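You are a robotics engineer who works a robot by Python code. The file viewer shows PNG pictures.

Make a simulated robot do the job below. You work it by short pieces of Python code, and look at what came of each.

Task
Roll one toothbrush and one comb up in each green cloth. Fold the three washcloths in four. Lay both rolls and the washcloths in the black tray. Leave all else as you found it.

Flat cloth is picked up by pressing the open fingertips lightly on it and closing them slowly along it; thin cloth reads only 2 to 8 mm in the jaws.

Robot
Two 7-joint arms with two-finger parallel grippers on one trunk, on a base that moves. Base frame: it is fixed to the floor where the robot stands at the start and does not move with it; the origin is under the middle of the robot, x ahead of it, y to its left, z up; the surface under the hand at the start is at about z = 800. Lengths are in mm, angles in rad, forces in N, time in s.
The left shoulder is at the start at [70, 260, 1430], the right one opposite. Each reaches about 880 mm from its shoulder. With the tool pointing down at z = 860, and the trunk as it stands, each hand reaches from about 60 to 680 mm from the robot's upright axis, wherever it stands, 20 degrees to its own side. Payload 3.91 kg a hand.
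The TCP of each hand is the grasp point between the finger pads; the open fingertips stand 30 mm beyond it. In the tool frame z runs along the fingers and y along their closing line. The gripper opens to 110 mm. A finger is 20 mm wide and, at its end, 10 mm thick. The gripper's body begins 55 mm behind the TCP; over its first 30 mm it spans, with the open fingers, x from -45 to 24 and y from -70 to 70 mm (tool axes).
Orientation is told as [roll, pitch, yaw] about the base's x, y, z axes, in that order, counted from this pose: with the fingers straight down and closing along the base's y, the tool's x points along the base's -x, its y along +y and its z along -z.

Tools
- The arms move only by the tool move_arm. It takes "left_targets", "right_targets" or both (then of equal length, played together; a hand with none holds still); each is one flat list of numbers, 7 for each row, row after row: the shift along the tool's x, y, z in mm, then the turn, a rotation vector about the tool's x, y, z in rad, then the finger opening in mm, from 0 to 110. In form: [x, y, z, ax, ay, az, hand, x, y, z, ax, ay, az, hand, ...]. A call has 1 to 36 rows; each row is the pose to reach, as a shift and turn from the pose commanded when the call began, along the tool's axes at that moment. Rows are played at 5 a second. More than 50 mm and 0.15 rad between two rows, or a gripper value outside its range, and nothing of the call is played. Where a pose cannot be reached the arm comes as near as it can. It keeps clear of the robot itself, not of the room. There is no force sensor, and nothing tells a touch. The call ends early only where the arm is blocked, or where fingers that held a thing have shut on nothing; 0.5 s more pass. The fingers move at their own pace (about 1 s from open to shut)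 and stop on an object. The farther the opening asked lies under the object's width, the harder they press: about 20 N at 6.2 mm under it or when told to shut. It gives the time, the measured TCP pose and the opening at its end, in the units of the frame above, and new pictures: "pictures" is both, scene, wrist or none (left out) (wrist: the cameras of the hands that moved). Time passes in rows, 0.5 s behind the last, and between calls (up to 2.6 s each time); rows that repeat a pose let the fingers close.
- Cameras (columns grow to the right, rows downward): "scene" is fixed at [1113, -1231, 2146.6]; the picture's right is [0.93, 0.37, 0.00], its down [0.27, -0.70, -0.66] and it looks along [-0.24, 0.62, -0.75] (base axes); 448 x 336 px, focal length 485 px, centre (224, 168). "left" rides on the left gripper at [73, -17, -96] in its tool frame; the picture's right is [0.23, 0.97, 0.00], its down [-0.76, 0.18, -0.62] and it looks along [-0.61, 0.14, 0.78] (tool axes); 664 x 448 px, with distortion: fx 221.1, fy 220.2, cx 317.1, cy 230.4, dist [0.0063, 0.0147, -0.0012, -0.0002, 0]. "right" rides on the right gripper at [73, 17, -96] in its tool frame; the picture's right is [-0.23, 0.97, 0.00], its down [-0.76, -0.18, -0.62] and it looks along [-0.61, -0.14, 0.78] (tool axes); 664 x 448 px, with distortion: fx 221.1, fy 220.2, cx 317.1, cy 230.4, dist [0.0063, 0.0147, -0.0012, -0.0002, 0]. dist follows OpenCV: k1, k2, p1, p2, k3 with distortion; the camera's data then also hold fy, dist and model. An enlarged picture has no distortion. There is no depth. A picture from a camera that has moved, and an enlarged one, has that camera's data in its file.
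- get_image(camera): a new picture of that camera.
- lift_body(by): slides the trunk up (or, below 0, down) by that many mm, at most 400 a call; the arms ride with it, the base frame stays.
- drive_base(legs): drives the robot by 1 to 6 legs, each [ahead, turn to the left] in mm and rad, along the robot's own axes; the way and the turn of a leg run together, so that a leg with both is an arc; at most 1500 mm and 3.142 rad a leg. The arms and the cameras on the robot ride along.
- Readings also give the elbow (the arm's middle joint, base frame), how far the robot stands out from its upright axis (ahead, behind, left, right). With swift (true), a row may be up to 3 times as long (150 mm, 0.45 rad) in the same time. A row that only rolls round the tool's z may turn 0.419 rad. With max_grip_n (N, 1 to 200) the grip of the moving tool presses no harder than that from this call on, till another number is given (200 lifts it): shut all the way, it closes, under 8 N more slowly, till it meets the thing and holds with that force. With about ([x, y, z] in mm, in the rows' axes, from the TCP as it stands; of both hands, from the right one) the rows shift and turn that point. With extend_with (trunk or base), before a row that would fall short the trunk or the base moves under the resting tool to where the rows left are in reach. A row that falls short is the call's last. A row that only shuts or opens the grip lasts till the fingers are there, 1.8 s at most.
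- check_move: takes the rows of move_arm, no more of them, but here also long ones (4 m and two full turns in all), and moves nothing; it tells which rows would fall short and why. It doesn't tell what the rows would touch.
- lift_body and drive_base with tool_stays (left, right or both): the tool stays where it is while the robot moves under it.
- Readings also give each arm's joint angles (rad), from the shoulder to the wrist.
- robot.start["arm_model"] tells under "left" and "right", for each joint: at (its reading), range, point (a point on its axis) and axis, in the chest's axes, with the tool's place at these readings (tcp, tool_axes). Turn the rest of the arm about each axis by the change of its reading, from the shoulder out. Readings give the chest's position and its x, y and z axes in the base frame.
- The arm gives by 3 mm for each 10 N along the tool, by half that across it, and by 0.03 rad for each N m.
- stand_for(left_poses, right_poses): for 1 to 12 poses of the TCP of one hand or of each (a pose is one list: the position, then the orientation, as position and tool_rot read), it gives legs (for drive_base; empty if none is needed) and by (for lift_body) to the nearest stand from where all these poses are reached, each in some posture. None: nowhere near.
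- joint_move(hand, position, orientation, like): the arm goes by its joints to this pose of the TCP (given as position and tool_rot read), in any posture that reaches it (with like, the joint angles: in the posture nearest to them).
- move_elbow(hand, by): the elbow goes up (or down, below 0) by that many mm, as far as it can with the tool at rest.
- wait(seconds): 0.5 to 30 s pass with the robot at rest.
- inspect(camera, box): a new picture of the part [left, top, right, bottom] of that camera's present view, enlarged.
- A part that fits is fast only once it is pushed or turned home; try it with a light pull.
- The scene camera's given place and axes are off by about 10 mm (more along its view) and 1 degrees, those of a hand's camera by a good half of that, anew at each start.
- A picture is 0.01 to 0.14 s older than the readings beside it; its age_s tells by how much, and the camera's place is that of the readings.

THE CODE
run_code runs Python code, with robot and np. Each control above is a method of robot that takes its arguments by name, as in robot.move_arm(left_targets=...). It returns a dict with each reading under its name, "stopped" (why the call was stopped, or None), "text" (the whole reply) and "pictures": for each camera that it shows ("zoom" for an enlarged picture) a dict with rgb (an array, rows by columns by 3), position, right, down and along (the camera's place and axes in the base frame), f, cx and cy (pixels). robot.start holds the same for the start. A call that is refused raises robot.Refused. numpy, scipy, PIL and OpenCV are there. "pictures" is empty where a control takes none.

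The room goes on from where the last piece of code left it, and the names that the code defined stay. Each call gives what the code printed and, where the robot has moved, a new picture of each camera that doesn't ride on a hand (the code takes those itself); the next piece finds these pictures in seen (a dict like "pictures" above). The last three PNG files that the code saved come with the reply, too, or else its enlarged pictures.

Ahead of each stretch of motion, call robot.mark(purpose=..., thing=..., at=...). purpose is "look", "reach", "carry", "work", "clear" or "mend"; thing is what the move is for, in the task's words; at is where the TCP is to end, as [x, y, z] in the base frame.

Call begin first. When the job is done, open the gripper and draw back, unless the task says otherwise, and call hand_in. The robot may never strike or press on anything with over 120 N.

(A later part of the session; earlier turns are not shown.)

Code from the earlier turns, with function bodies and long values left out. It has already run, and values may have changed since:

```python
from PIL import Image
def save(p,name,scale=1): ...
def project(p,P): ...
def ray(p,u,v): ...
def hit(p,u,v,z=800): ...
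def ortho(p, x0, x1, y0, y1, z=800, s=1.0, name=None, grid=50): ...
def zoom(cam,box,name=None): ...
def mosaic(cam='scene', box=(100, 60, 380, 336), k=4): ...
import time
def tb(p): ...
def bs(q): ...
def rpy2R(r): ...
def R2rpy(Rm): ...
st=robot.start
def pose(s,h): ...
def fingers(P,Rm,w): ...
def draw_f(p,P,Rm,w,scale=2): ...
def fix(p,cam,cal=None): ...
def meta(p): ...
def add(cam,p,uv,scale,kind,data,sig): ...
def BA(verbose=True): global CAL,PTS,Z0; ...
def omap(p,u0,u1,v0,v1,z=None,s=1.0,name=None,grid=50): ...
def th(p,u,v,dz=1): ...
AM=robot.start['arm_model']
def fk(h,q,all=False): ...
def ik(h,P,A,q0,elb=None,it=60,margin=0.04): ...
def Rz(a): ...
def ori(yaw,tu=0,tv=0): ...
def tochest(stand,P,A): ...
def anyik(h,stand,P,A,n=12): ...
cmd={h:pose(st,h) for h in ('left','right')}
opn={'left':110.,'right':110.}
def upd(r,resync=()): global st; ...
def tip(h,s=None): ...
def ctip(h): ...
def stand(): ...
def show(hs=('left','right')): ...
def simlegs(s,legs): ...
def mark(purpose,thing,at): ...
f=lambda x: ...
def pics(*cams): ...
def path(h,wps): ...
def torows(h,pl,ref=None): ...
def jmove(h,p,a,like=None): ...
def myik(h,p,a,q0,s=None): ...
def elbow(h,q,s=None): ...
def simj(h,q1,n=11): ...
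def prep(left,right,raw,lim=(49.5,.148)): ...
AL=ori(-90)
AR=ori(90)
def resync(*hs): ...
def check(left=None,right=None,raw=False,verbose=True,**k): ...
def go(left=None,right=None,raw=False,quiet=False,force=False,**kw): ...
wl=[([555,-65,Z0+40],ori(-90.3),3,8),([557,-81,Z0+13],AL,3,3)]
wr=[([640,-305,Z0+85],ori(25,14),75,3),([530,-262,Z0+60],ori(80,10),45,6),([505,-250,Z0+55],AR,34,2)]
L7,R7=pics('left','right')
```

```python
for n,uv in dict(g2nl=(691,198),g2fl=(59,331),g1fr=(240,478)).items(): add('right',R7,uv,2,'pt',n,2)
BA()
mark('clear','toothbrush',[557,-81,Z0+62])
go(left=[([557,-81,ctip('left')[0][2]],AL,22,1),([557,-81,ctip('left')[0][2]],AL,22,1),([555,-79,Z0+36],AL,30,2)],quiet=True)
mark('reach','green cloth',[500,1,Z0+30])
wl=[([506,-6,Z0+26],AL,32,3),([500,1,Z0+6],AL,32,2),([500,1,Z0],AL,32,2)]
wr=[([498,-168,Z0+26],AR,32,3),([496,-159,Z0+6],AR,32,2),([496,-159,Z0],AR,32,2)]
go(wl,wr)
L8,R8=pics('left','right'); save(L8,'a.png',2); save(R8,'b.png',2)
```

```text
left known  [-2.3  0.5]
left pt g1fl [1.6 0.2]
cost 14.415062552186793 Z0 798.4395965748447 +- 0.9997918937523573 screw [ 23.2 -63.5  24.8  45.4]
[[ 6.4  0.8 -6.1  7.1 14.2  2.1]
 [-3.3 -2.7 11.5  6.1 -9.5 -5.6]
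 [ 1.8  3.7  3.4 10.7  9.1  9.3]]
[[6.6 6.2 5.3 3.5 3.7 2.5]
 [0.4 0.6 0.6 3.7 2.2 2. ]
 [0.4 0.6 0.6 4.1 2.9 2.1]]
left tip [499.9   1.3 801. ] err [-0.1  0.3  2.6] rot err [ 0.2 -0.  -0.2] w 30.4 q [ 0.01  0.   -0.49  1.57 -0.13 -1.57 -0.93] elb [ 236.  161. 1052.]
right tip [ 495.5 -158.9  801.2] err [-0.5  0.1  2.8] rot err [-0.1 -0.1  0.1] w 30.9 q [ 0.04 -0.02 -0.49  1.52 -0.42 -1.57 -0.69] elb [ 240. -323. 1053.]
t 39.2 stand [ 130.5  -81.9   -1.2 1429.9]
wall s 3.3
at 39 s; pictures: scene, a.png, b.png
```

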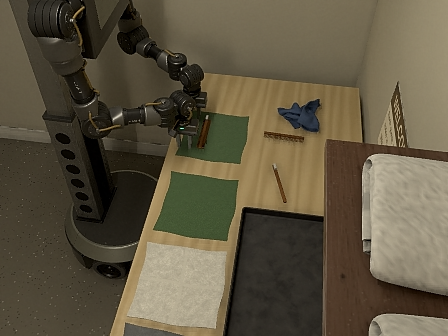

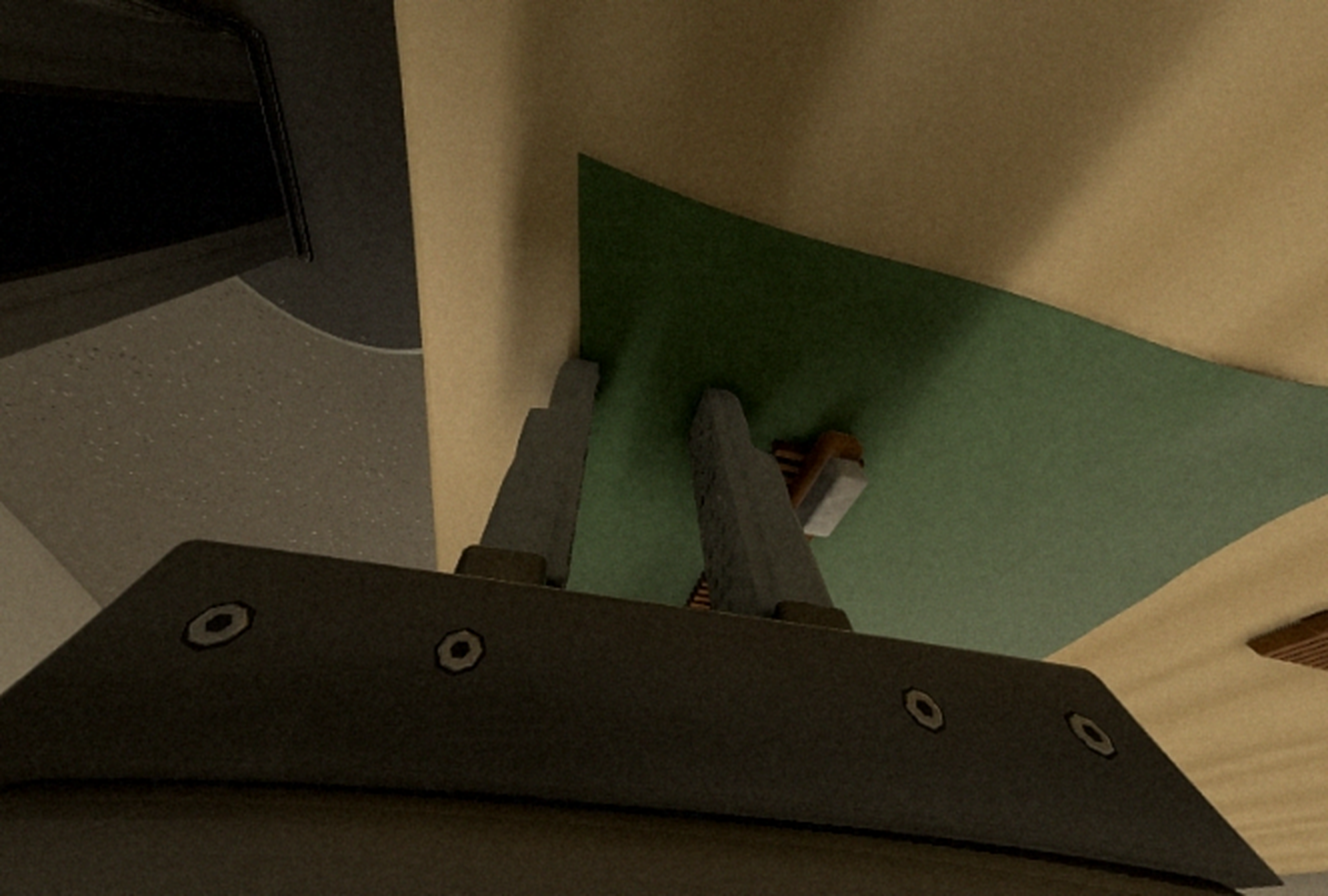

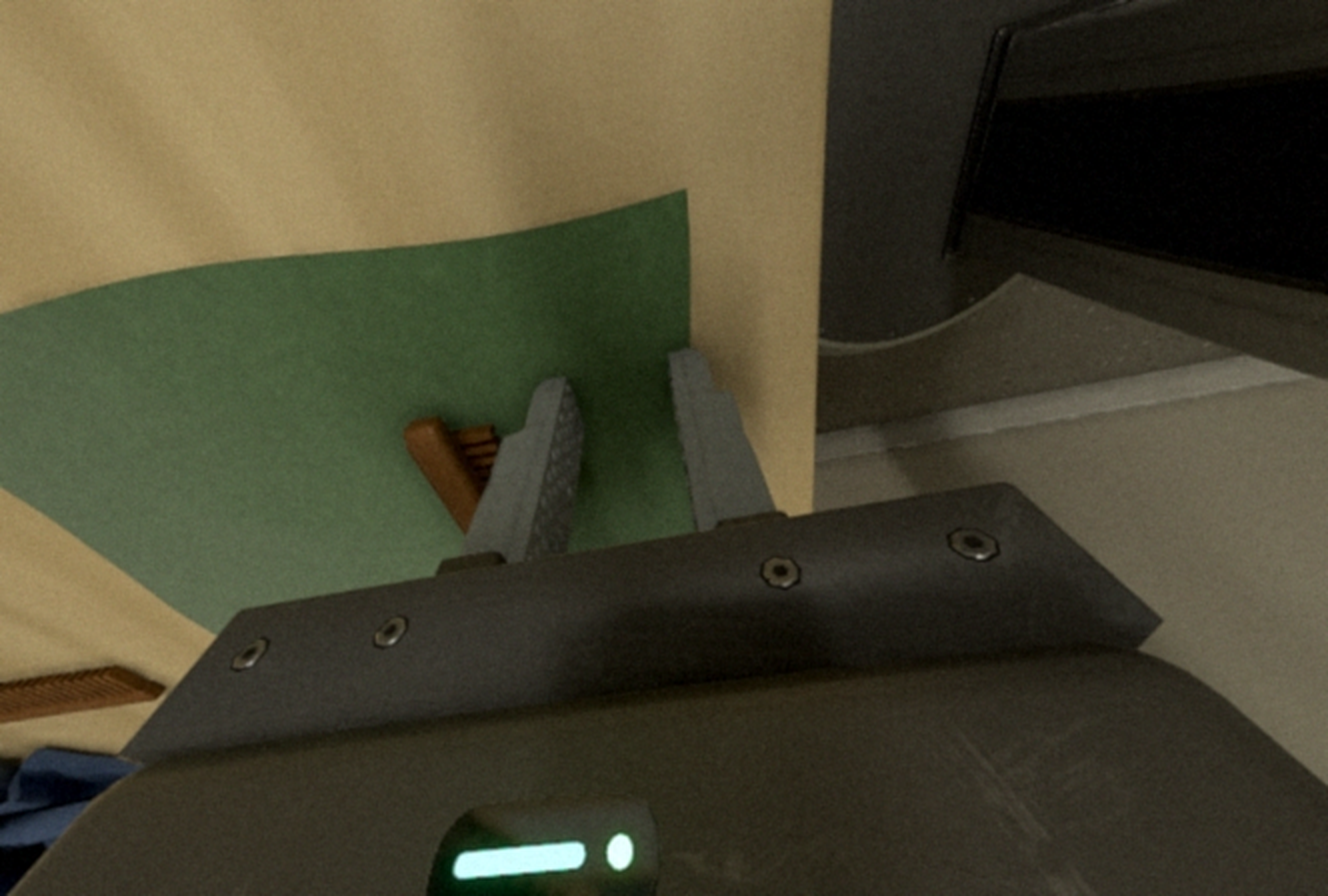

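```python
ZT=799.7
mark('work','green cloth',[513,1,830])
wl=[([513,1,799],AL,0,8),([513,1,799],AL,0,1)]
wr=[([509,-159,799],AR,0,8),([509,-159,799],AR,0,1)]
go(wl,wr,max_grip_n=25)
def look(box=None,scale=2):
    global Lp,Rp,Sp
    Lp,Rp=pics('left','right')
    def g(a): return (255*(a/255.)**.75).astype(np.uint8)
    Image.fromarray(g(Lp['rgb'][:330,70:594])).resize((1310,825),Image.LANCZOS).save('a.png')
    Image.fromarray(g(Rp['rgb'][:330,70:594])).resize((1310,825),Image.LANCZOS).save('b.png')
    if box: Sp=zoom('scene',box); Image.fromarray(g(Sp['rgb'])).resize((1120,840),Image.LANCZOS).save('c.png')
B1=[160,100,255,171]
look(B1)
```

```text
left tip [513.1   0.4 801.1] err [ 0.1 -0.6  2.1] rot err [-0.1 -0.2 -0.2] w 0.0 q [ 0.03 -0.02 -0.47  1.53 -0.14 -1.56 -0.95] elb [ 245.  156. 1053.]
right tip [ 508.3 -159.   801.3] err [-0.7  0.   2.3] rot err [0.1 0.  0.1] w 7.8 q [ 0.07 -0.03 -0.47  1.49 -0.42 -1.56 -0.7 ] elb [ 250. -319. 1055.]
t 46.6 stand [ 130.5  -81.9   -1.2 1429.7]
wall s 22.1
at 47 s; pictures: scene, a.png, b.png, c.png
```

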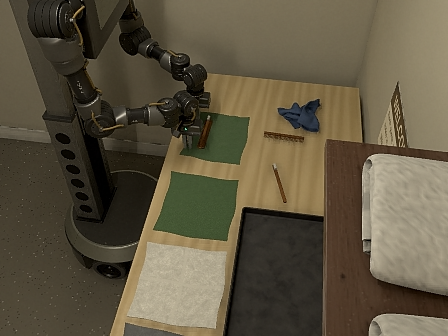

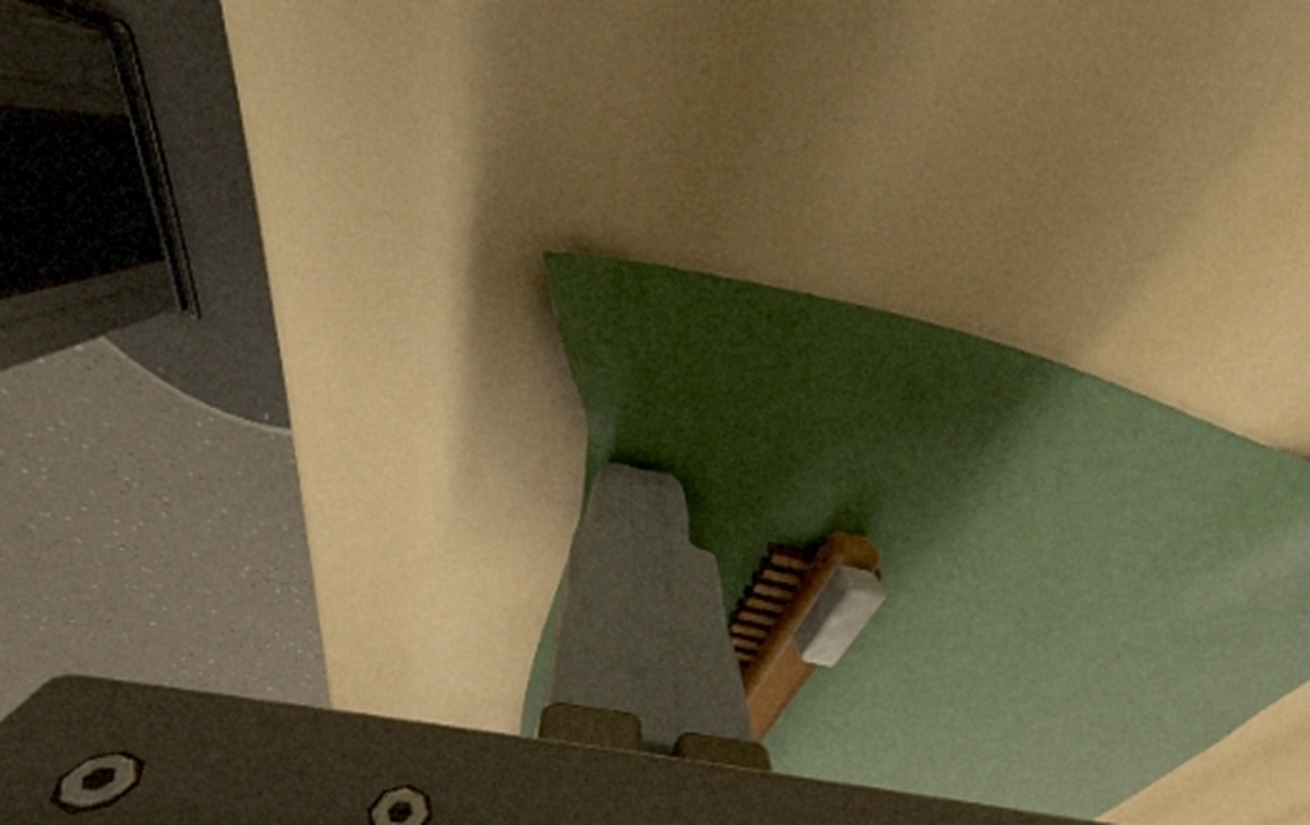

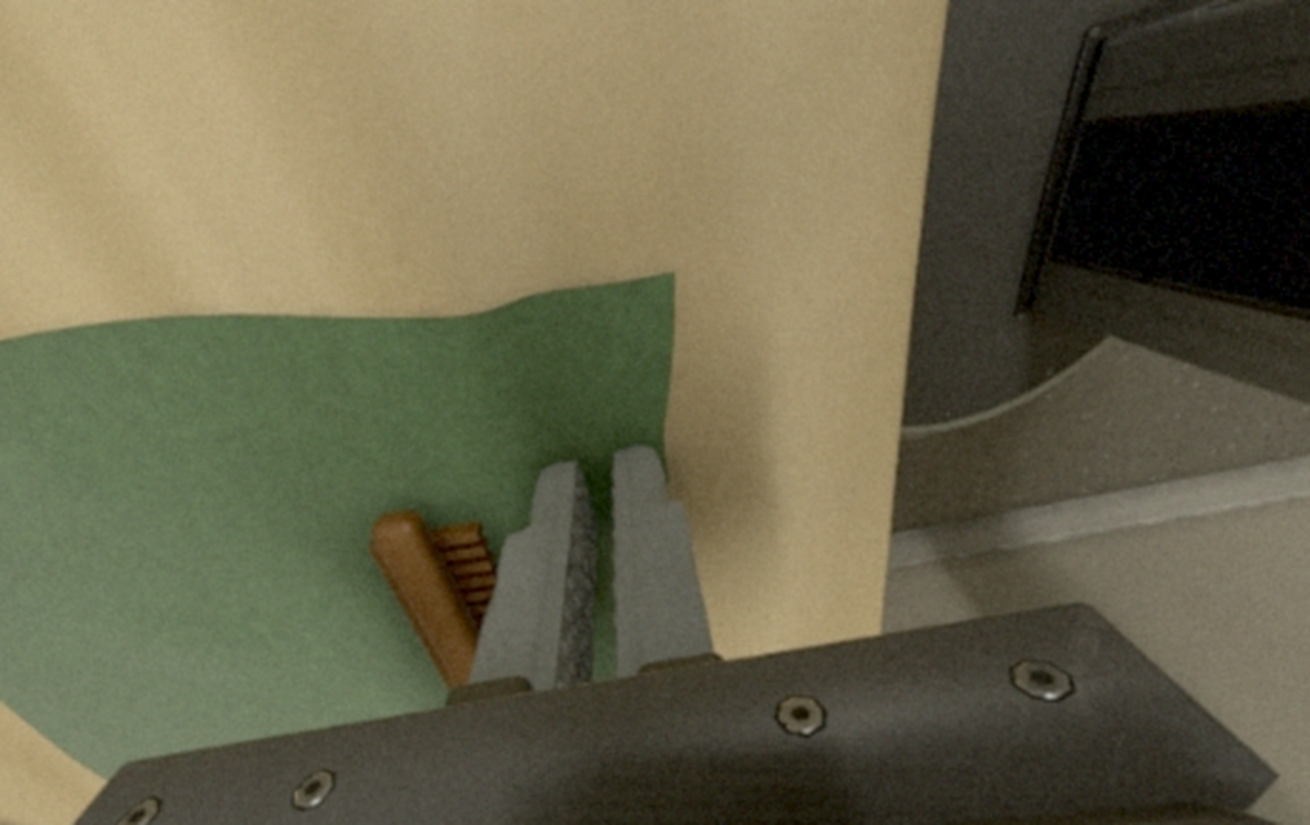

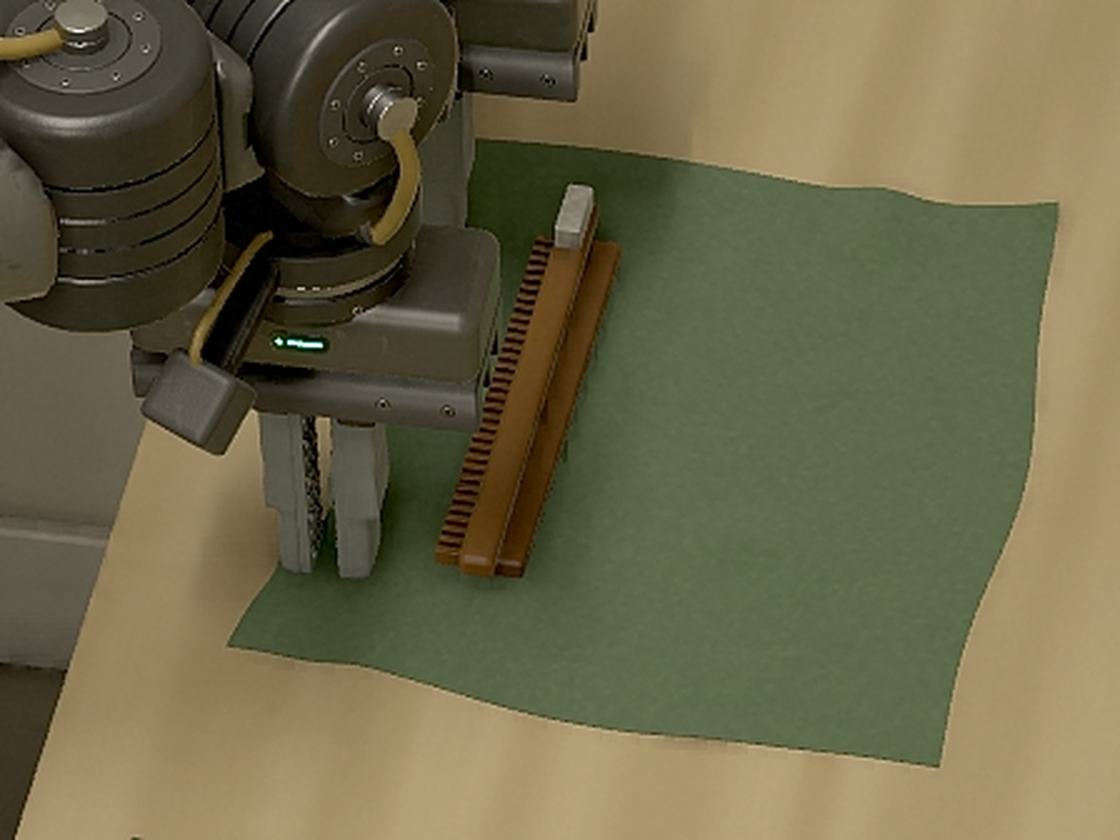

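```python
def gam(a,g=.7): return (255*(a/255.)**g).astype(np.uint8)
def zs(cam,box,name,k=2,g=.7):
    z=zoom(cam,box); a=gam(z['rgb'],g); Image.fromarray(a).resize((int(a.shape[1]*k),int(a.shape[0]*k)),Image.LANCZOS).save(name); return z
zs('right',[220,100,400,290],'a.png'); zs('left',[250,90,430,290],'b.png'); zs('scene',[172,130,210,160],'c.png',2.5)
```

```text
at 47 s; pictures: a.png, b.png, c.png
```

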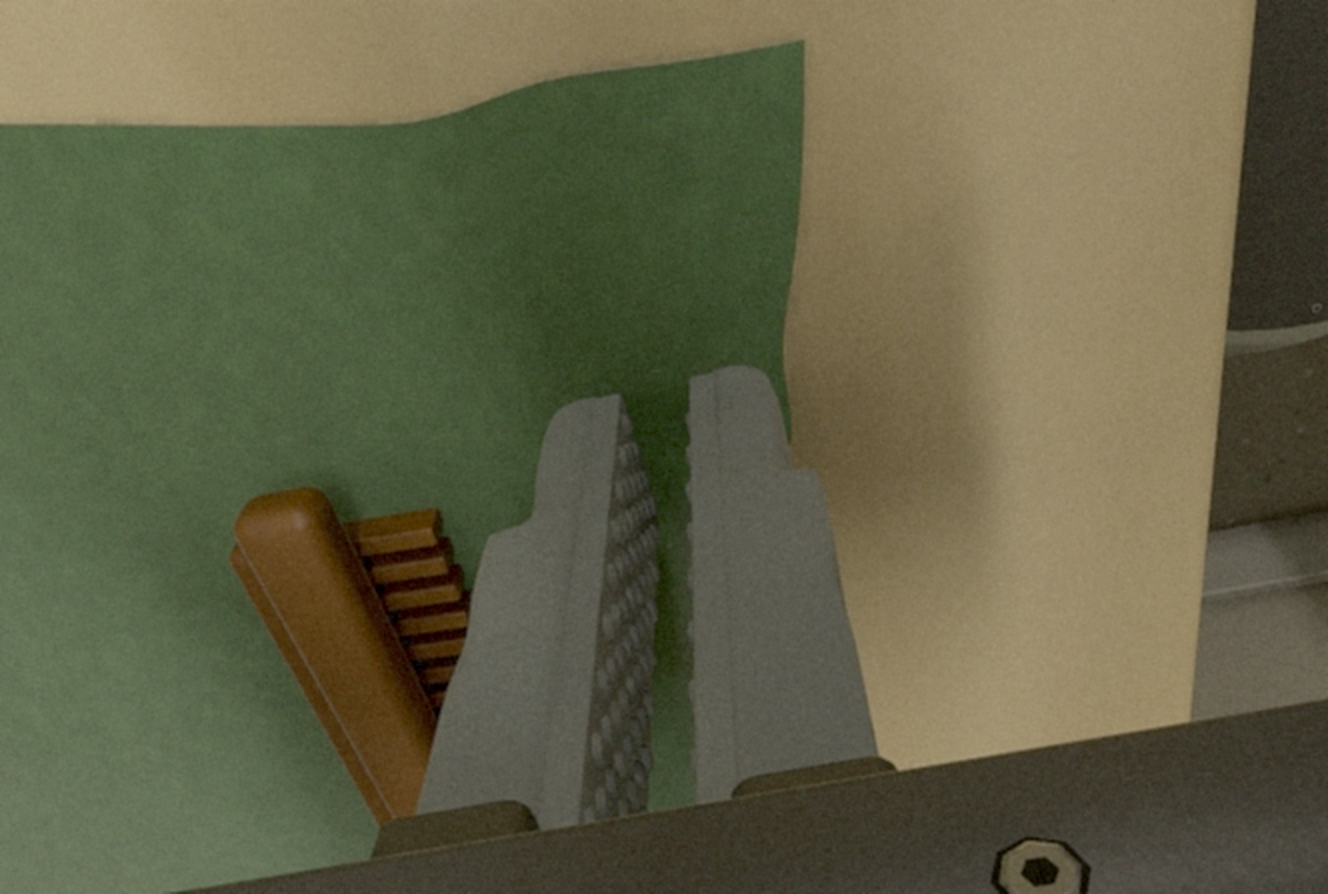

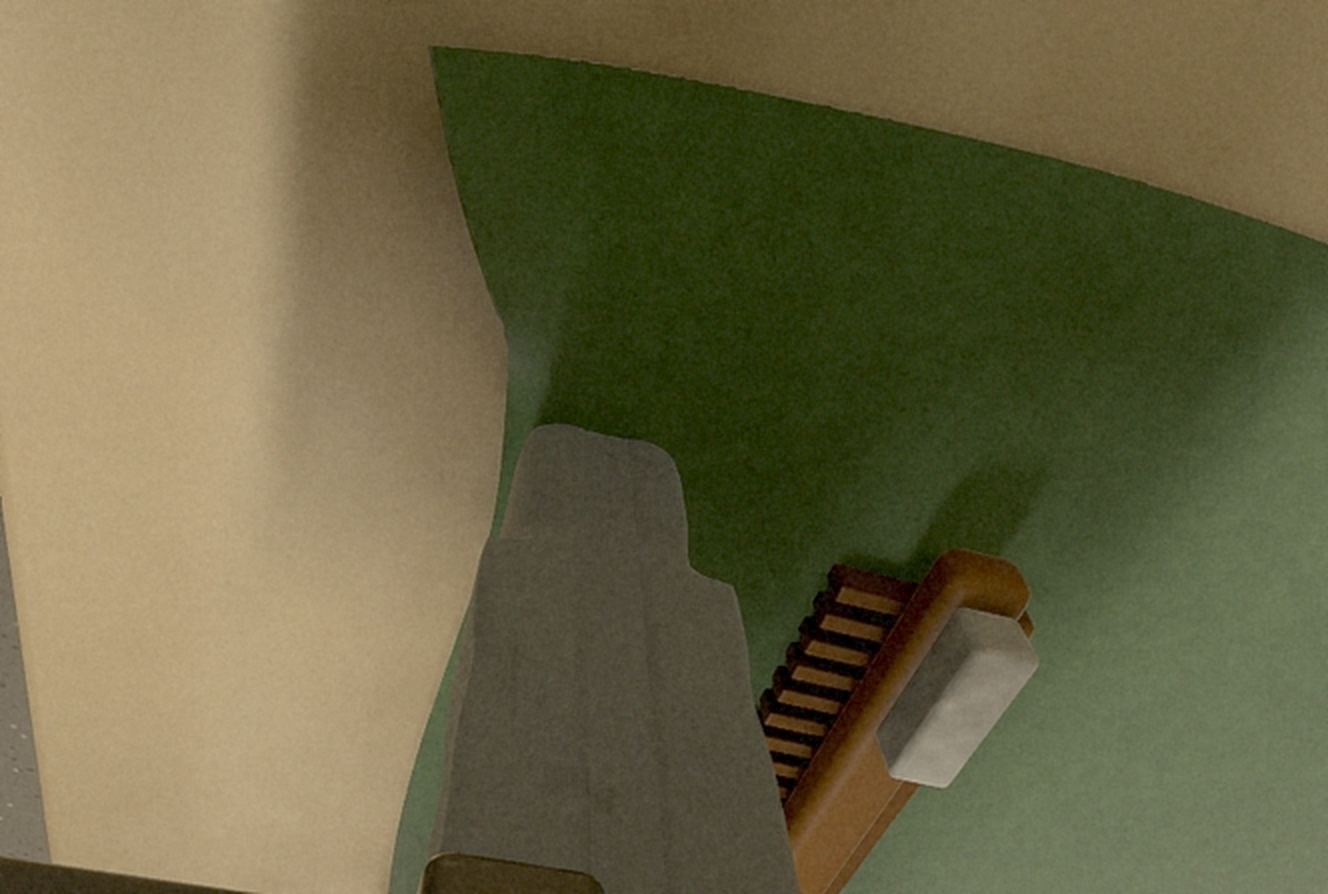

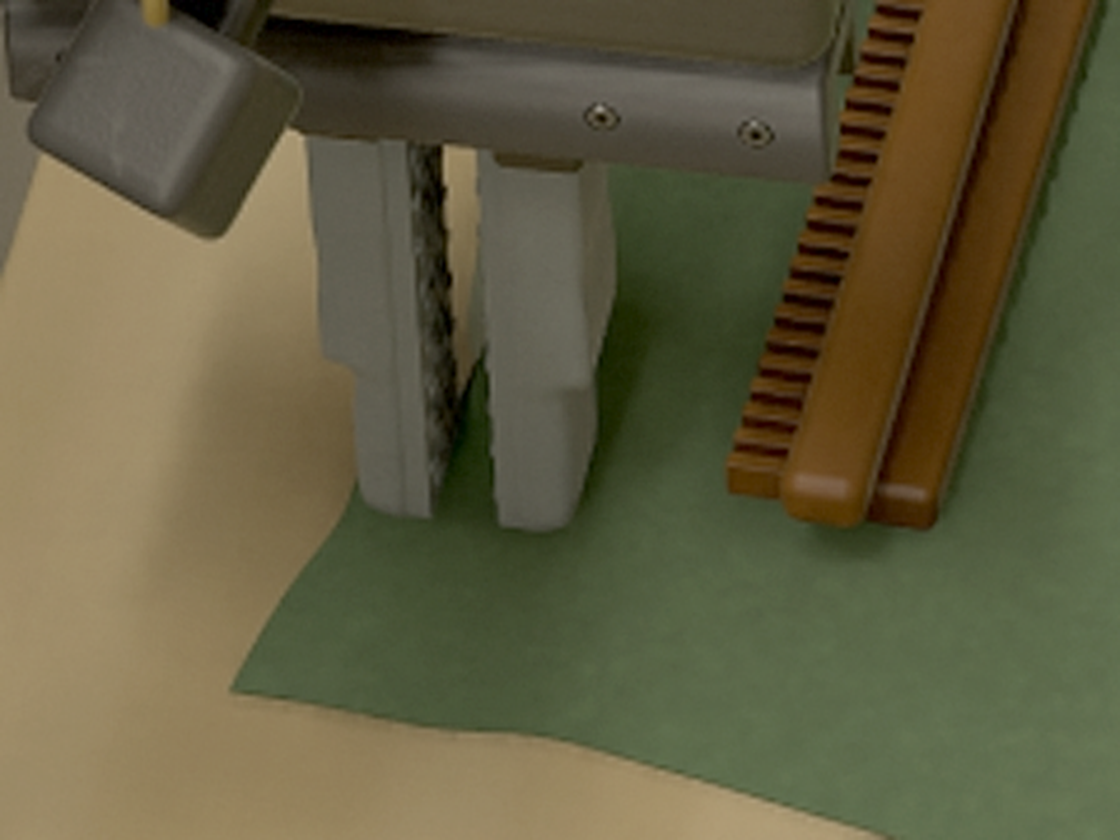

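```python
def gp(p,g=.7): q=dict(p); q['rgb']=gam(p['rgb'],g); return q
zl=zoom('left',[200,40,664,353]); zr=zoom('right',[0,40,464,353])
omap(gp(fix(zl,'left')),450,750,-100,90,z=801,s=4,name='a.png',grid=10)
omap(gp(fix(zr,'right')),450,750,-240,-50,z=801,s=4,name='b.png',grid=10)
omap(gp(fix(Sp,'scene')),450,750,-240,90,z=801,s=4,name='c.png',grid=10)
```

```text
at 47 s; pictures: a.png, b.png, c.png
```

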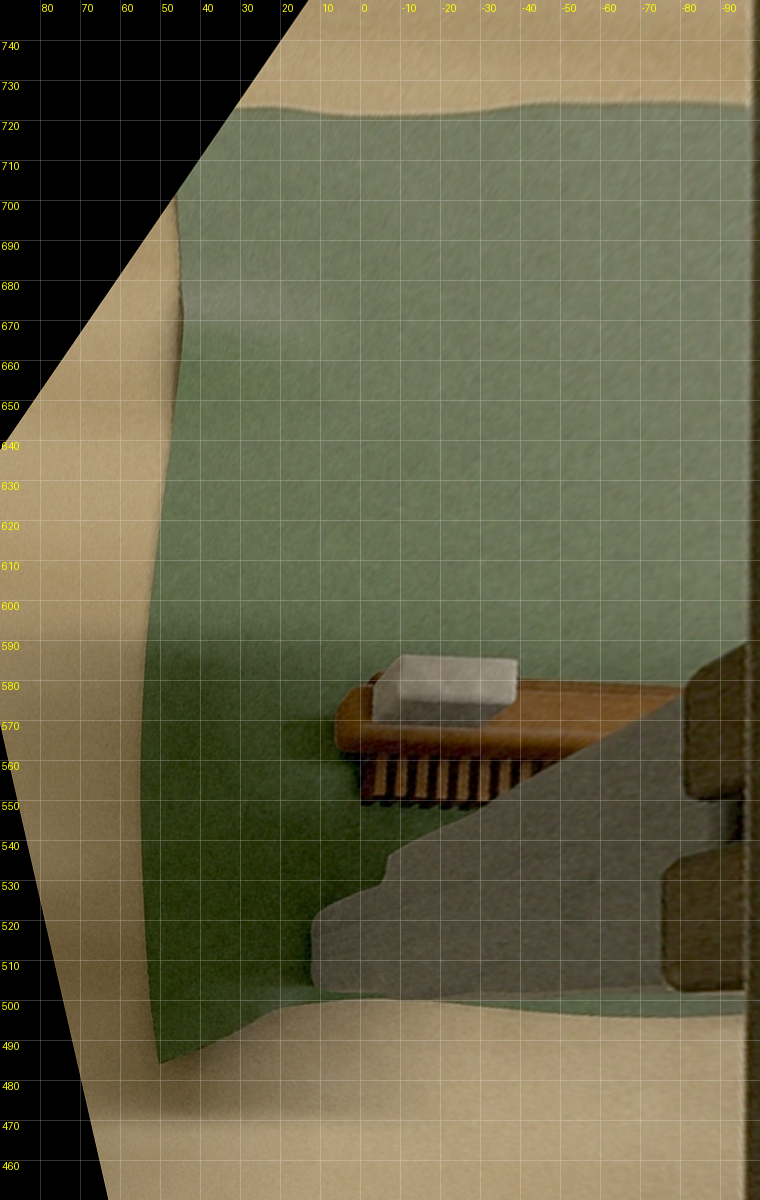

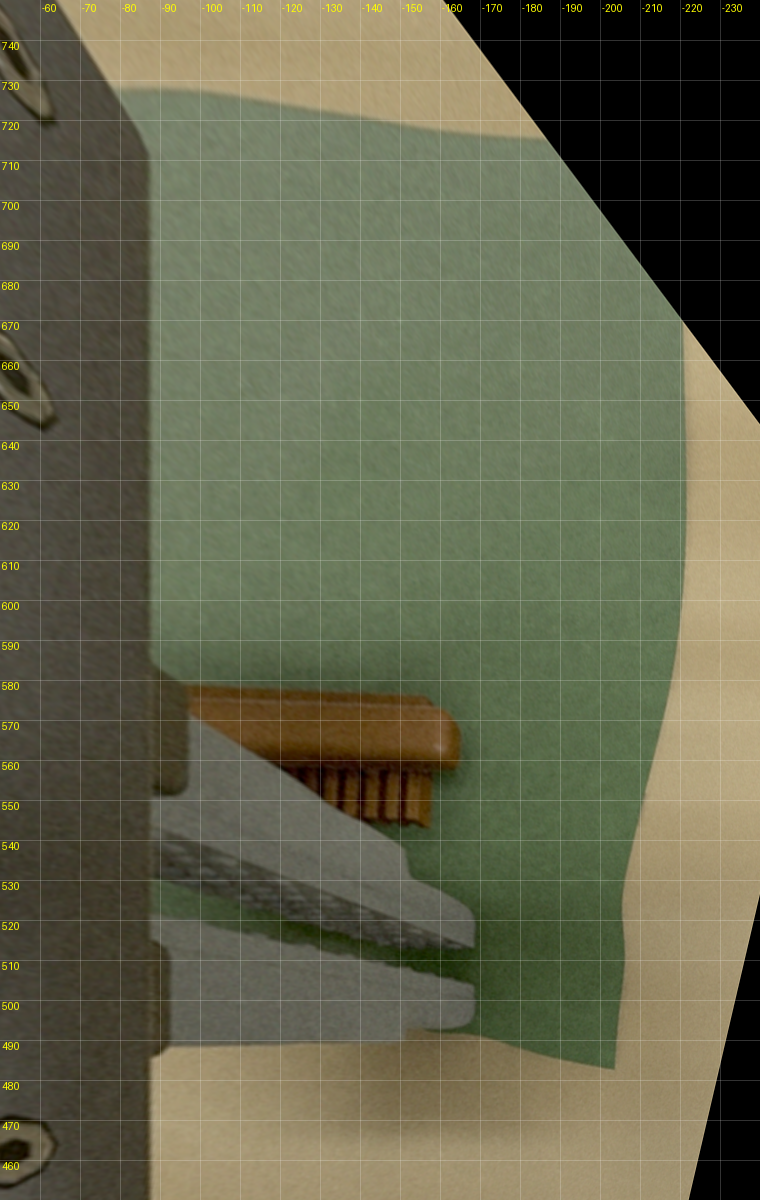

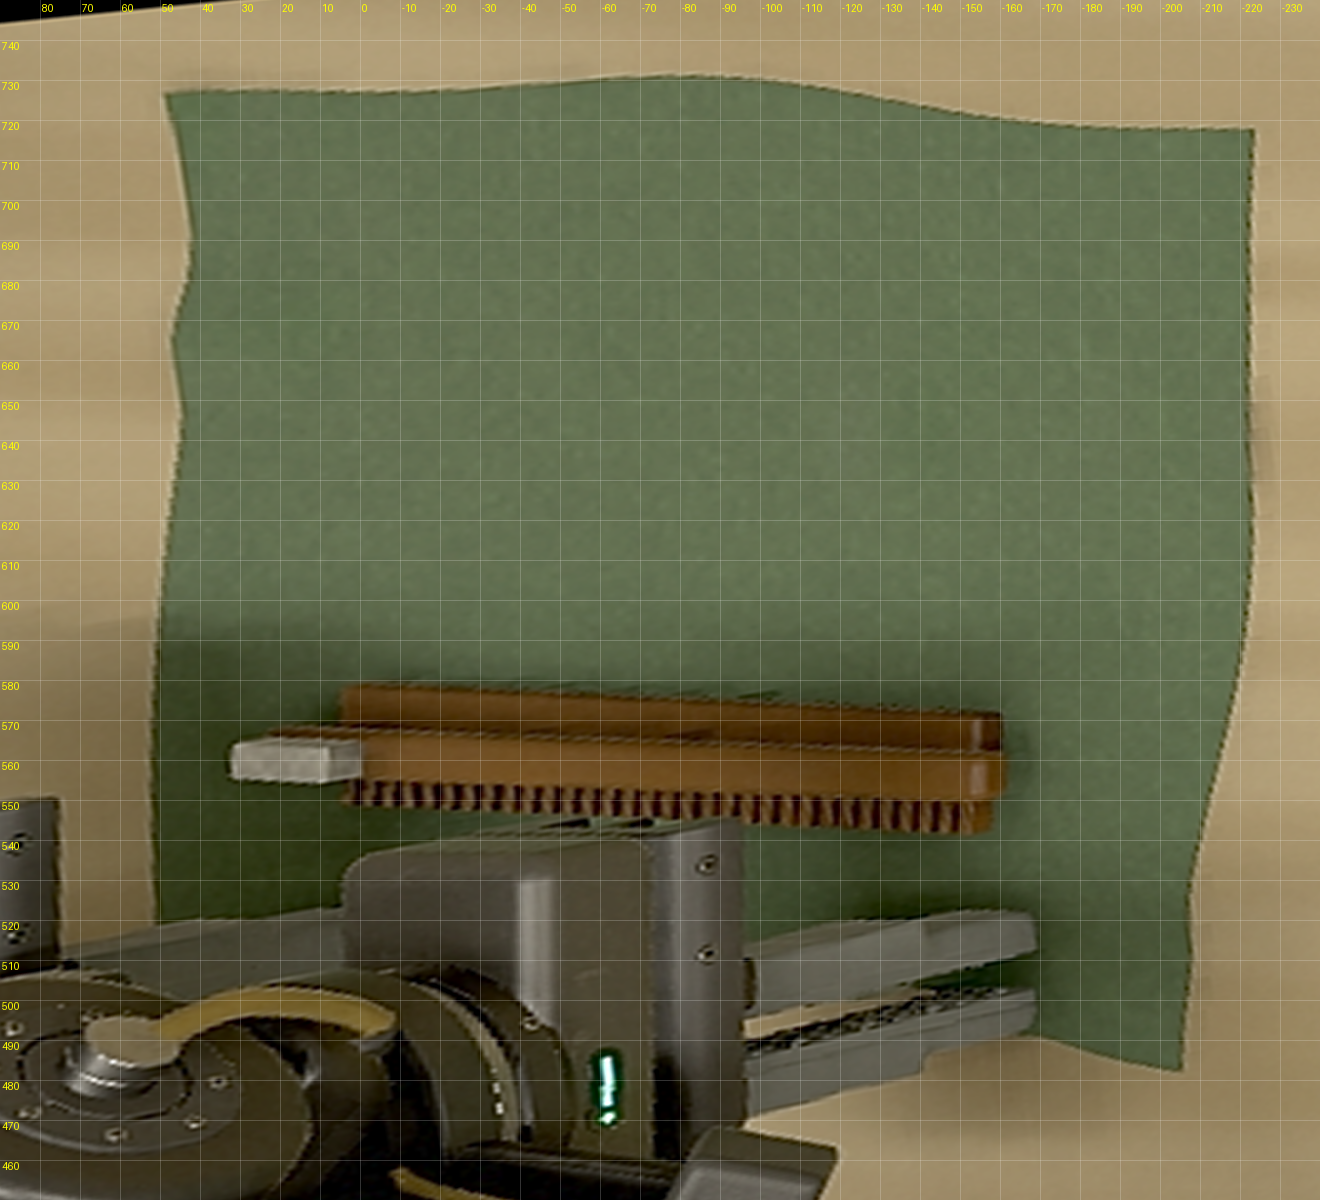

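```python
mark('work','green cloth',[515,1,850])
wl=[([515,1,818],AL,0,3)]
wr=[([511,-159,818],AR,0,3)]
go(wl,wr)
look(B1)
```

```text
left tip [515.1   1.2 818.3] err [0.1 0.2 0.3] rot err [-0.  -0.1 -0.2] w 0.0 q [ 0.03 -0.02 -0.46  1.59 -0.14 -1.62 -0.95] elb [ 245.  154. 1053.]
right tip [ 509.8 -159.1  818.1] err [-1.2 -0.1  0.1] rot err [0.  0.  0.1] w 2.1 q [ 0.06 -0.05 -0.44  1.54 -0.44 -1.62 -0.72] elb [ 245. -313. 1055.]
t 47.8 stand [ 131.6  -81.7   -1.2 1429.6]
wall s 4.1
at 48 s; pictures: scene, a.png, b.png, c.png
```

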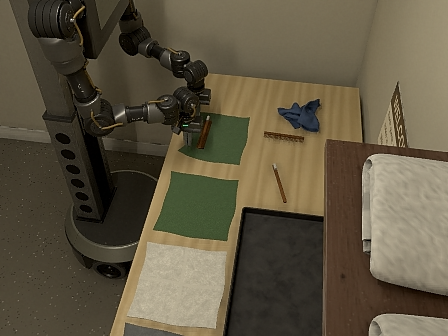

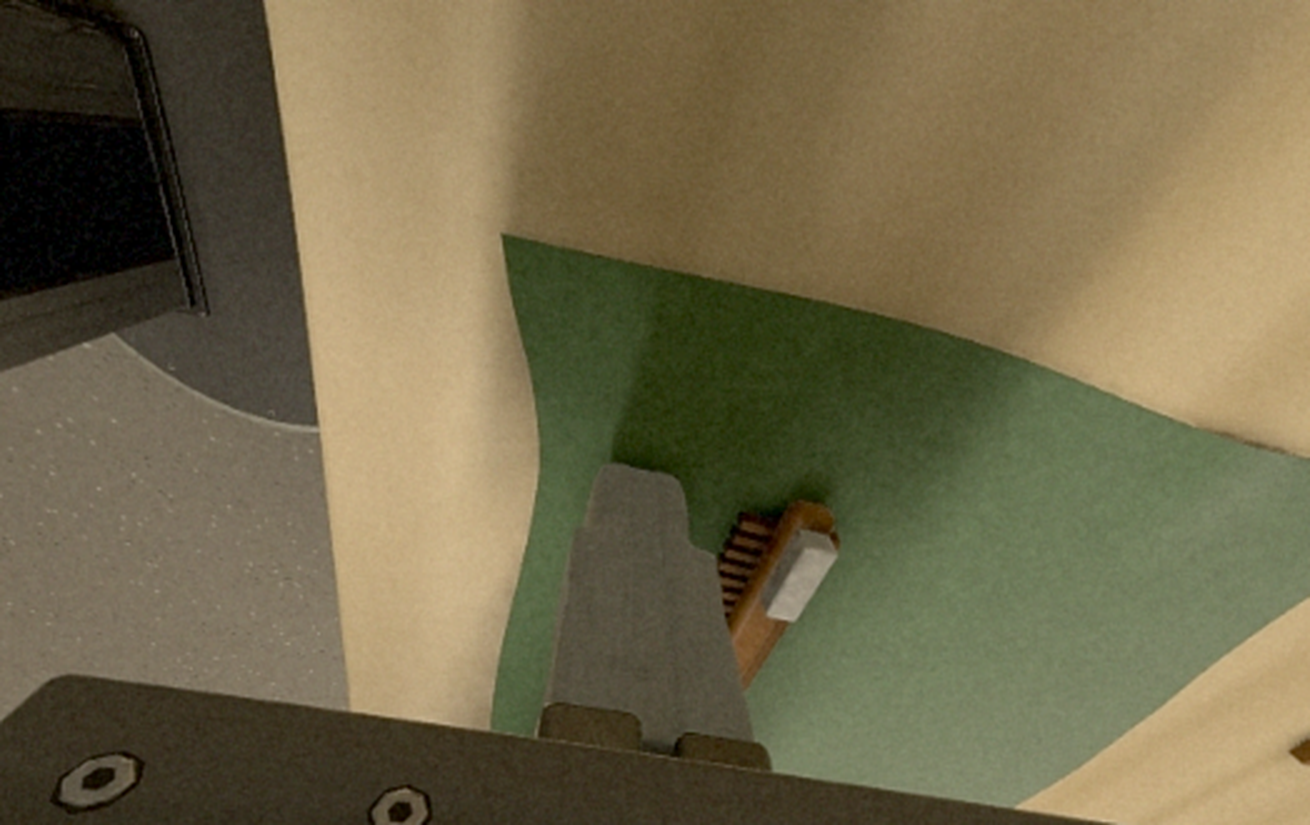

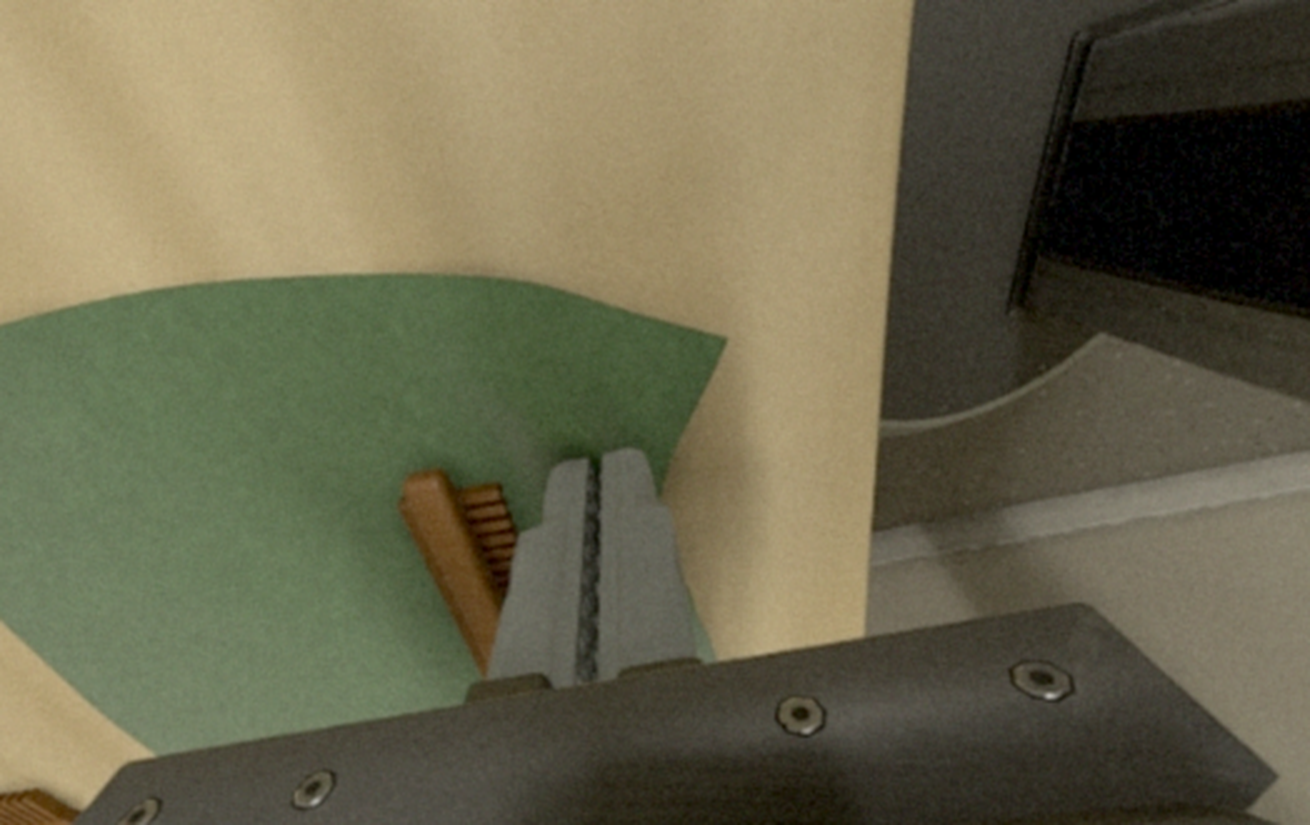

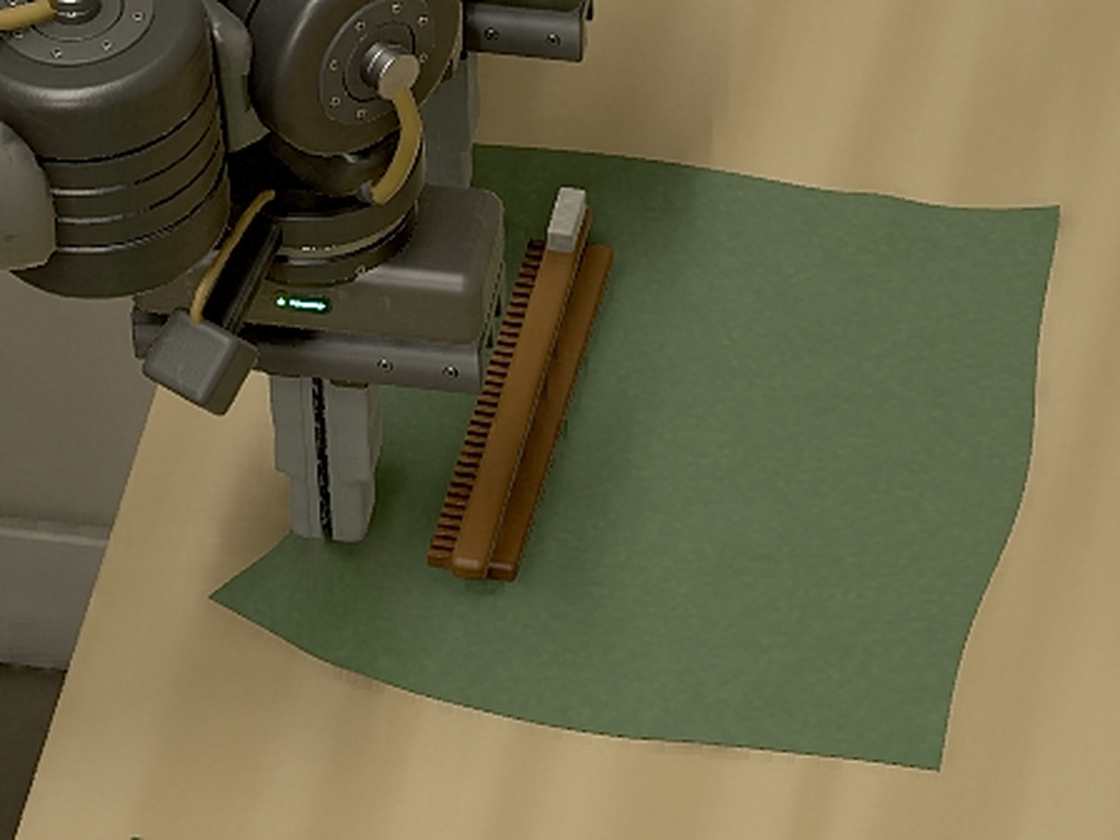

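```python
def both(f): return f('left',1),f('right',-1)
def O(h,tu=0,tv=0,dy=0): return ori((-90 if h=='left' else 90)+dy,tu,tv)
for a in (25,30,35,40,45):
    wl,wr=both(lambda h,s:[([530+2*s,-79+80*s,836],O(h,-a*.5),0,3),([560+2*s,-79+80*s,836],O(h,-a),0,3),([580+2*s,-79+80*s,820],O(h,-a),0,2)])
    print(a,end=' '); check(wl,wr)
```

```text
25 8 rows: left hand would fall short: row 6, 7, 8 (row 6: the arm would meet the robot's body; short by 12.0 mm and 0.035 rad; another posture of the arm reaches the last pose; with extend_with the robot looks for a place from which the rows are in reach)
right hand would fall short: row 4, 5, 6, 7, 8 (row 4: the arm would meet the robot's body; short by 6.0 mm and 0.052 rad; another posture of the arm reaches the last pose; with extend_with the robot looks for a place from which the rows are in reach)
30 8 rows: left hand would fall short: row 5, 6, 7, 8 (row 5: the arm would meet the robot's body; short by 7.0 mm and 0.052 rad; another posture of the arm reaches the last pose; with extend_with the robot looks for a place from which the rows are in reach)
right hand would fall short: row 4, 5, 6, 7, 8 (row 4: the arm would meet the robot's body; short by 12.0 mm and 0.105 rad; another posture of the arm reaches the last pose; with extend_with the robot looks for a place from which the rows are in reach)
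35 8 rows: left hand would fall short: row 5, 6, 7, 8 (row 5: the arm would meet the robot's body; short by 14.0 mm and 0.122 rad; another posture of the arm reaches the last pose; with extend_with the robot looks for a place from which the rows are in reach)
right hand would fall short: row 3, 4, 5, 6, 7, 8 (row 3: the arm would meet the robot's body; short by 5.0 mm and 0.052 rad; another posture of the arm reaches the last pose; with extend_with the robot looks for a place from which the rows are in reach)
40 8 rows: left hand would fall short: row 4, 5, 6, 7, 8 (row 4: the arm would meet the robot's body; short by 4.0 mm and 0.035 rad; the last pose is in reach with the trunk moved by -150.0 mm; with extend_with the robot looks for a place from which the rows are in reach)
right hand would fall short: row 3, 4, 5, 6, 7, 8 (row 3: the arm would meet the robot's body; short by 5.0 mm and 0.052 rad; the last pose is in reach with the trunk moved by -150.0 mm; with extend_with the robot looks for a place from which the rows are in reach)
45 9 rows: left hand would fall short: row 4, 5, 6, 7, 8, 9 (row 4: the arm would meet the robot's body; short by 5.0 mm and 0.07 rad; the last pose is in reach with the trunk moved by -50.0 mm; with extend_with the robot looks for a place from which the rows are in reach)
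right hand would fall short: row 3, 4, 5, 6, 7, 8, 9 (row 3: the arm would meet the robot's body; short by 10.0 mm and 0.122 rad; the last pose is in reach with the trunk moved by -250.0 mm; with extend_with the robot looks for a place from which the rows are in reach)
at 48 s; pictures: scene
```

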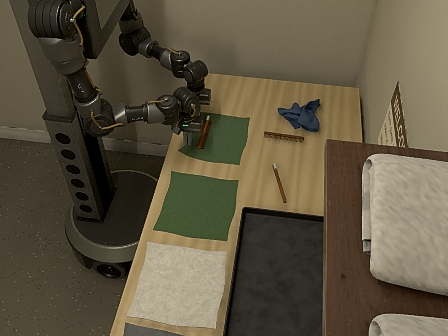

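```python
def family(h,p,a,s,n=60,seed=0):
    rg=np.random.default_rng(seed); lo,hi=np.array(AM[h]['range']).T; out=[]
    sg=1 if h=='left' else -1
    for i in range(n):
        q0=np.array([rg.uniform(0,1.6),rg.uniform(-.2,1.2),rg.uniform(-2,.3),rg.uniform(.5,2),rg.uniform(-1.4,.5),rg.uniform(-1.8,.5),rg.uniform(-1.5,1.5)])
        q,ok=myik(h,p,a,q0,s)
        if ok and abs(q[5])<1.8: out.append((elbow(h,q,s),q))
    out.sort(key=lambda e:e[0][2]); return out
for zc in (1430,1280):
    s=(131,-82,0,zc)
    for a in (-50,-35,-20,0,30,60):
        f=family('left',[555,-10,820],O('left',a),s,25)
        if f:
            vs=[e[0][1] for e in f]
            print(zc,a,len(f),'low',f[0][0].round(),f[0][1].round(2),'high',f[-1][0].round(),f[-1][1].round(2),'vmax',round(max(vs)))
        else: print(zc,a,'none')
```

```text
1430 -50 none
1430 -35 2 low [ 433.   90. 1143.] [ 0.6  -0.24  0.02  0.53 -0.54 -1.77 -0.83] high [ 435.   91. 1144.] [ 0.6  -0.23  0.02  0.51 -0.55 -1.77 -0.81] vmax 91
1430 -20 22 low [ 343.   91. 1089.] [ 0.31 -0.21 -0.26  1.11 -0.01 -1.8  -1.23] high [ 530.  127. 1248.] [ 1.11 -0.06 -2.1   0.87 -1.09  0.24  1.02] vmax 130
1430 0 24 low [ 281.  134. 1062.] [ 0.14 -0.08 -0.52  1.44  0.15 -1.6  -1.2 ] high [ 538.  178. 1256.] [ 1.14  0.07 -2.11  1.35 -0.93 -0.3   1.29] vmax 209
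1430 30 24 low [ 206.  155. 1051.] [-0.04 -0.   -0.79  1.57  0.8  -1.   -1.58] high [ 514.  189. 1215.] [ 1.02  0.1  -2.19  1.57 -0.78 -1.07  1.37] vmax 277
1430 60 23 low [ 204.  190. 1051.] [-0.02  0.11 -1.16  1.33  1.   -0.38 -1.22] high [ 475.  123. 1174.] [ 0.89 -0.1  -2.53  1.4  -0.65 -1.59  1.6 ] vmax 209
1280 -50 none
1280 -35 15 low [ 564.  133. 1178.] [ 1.33 -0.04 -1.99  0.97 -1.43  0.55  0.98] high [ 571.  130. 1209.] [ 1.43 -0.06 -2.23  1.1  -1.16  0.72  1.15] vmax 134
1280 -20 15 low [ 563.  195. 1166.] [ 1.28  0.13 -1.74  1.37 -1.43  0.09  1.25] high [ 577.  176. 1230.] [ 1.48  0.06 -2.13  1.47 -1.06  0.31  1.41] vmax 195
1280 0 15 low [ 557.  220. 1155.] [ 1.24  0.19 -1.71  1.73 -1.43 -0.35  1.54] high [ 579.  185. 1244.] [ 1.52  0.09 -2.15  1.79 -1.01 -0.17  1.67] vmax 220
1280 30 23 low [266. 164. 906.] [ 0.1   0.   -0.46  2.03 -1.21 -1.77  0.06] high [ 567.   89. 1231.] [ 1.5  -0.18 -2.38  2.03 -1.22 -0.82  2.31] vmax 287
1280 60 15 low [195. 192. 901.] [-0.05  0.11 -1.16  1.93  1.3  -0.6  -1.83] high [ 64.  33. 957.] [-0.48 -0.36 -0.4   1.98  0.46 -0.41 -2.11] vmax 202
at 48 s; pictures: none, as the robot has not moved
```

```python
mark('work','green cloth',[515,1,848])
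for h in ('left','right'):
    r=robot.move_elbow(hand=h,by=170); upd(r); show([h])
for a in (25,30,35,40):
    wl,wr=both(lambda h,s:[([530+2*s,-79+80*s,836],O(h,-a*.5),0,3),([560+2*s,-79+80*s,836],O(h,-a),0,3),([580+2*s,-79+80*s,820],O(h,-a),0,2)])
    print(a,end=' '); check(wl,wr)
look(B1)
```

```text
left tip [515.7   1.1 818. ] err [0.7 0.1 0. ] rot err [-0.  -0.3 -0.2] w 0.0 q [ 0.1  -0.08 -0.24  1.48 -1.1  -1.63 -0.2 ] elb [ 275.  140. 1058.]
t 49.2 stand [ 132.2  -81.9   -1.2 1429.7]
right tip [ 510.4 -159.4  818.2] err [-0.6 -0.4  0.2] rot err [ 0.  -0.2  0.1] w 2.1 q [ 0.13 -0.08 -0.31  1.44 -1.12 -1.62 -0.16] elb [ 275. -304. 1061.]
t 50.4 stand [ 131.6  -81.8   -1.2 1429.8]
25 8 rows: left hand would fall short: row 6, 7, 8 (row 6: the arm would meet the robot's body; short by 12.0 mm and 0.035 rad; another posture of the arm reaches the last pose; with extend_with the robot looks for a place from which the rows are in reach)
right hand would fall short: row 4, 5, 6, 7, 8 (row 4: the arm would meet the robot's body; short by 6.0 mm and 0.052 rad; another posture of the arm reaches the last pose; with extend_with the robot looks for a place from which the rows are in reach)
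30 8 rows: left hand would fall short: row 5, 6, 7, 8 (row 5: the arm would meet the robot's body; short by 7.0 mm and 0.052 rad; another posture of the arm reaches the last pose; with extend_with the robot looks for a place from which the rows are in reach)
right hand would fall short: row 4, 5, 6, 7, 8 (row 4: the arm would meet the robot's body; short by 12.0 mm and 0.105 rad; another posture of the arm reaches the last pose; with extend_with the robot looks for a place from which the rows are in reach)
35 8 rows: left hand would fall short: row 5, 6, 7, 8 (row 5: the arm would meet the robot's body; short by 14.0 mm and 0.122 rad; another posture of the arm reaches the last pose; with extend_with the robot looks for a place from which the rows are in reach)
right hand would fall short: row 3, 4, 5, 6, 7, 8 (row 3: the arm would meet the robot's body; short by 5.0 mm and 0.052 rad; another posture of the arm reaches the last pose; with extend_with the robot looks for a place from which the rows are in reach)
40 8 rows: left hand would fall short: row 4, 5, 6, 7, 8 (row 4: the arm would meet the robot's body; short by 4.0 mm and 0.052 rad; the last pose is in reach with the trunk moved by -150.0 mm; with extend_with the robot looks for a place from which the rows are in reach)
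right hand would fall short: row 3, 4, 5, 6, 7, 8 (row 3: the arm would meet the robot's body; short by 5.0 mm and 0.052 rad; the last pose is in reach with the trunk moved by -150.0 mm; with extend_with the robot looks for a place from which the rows are in reach)
at 50 s; pictures: scene, a.png, b.png, c.png
```

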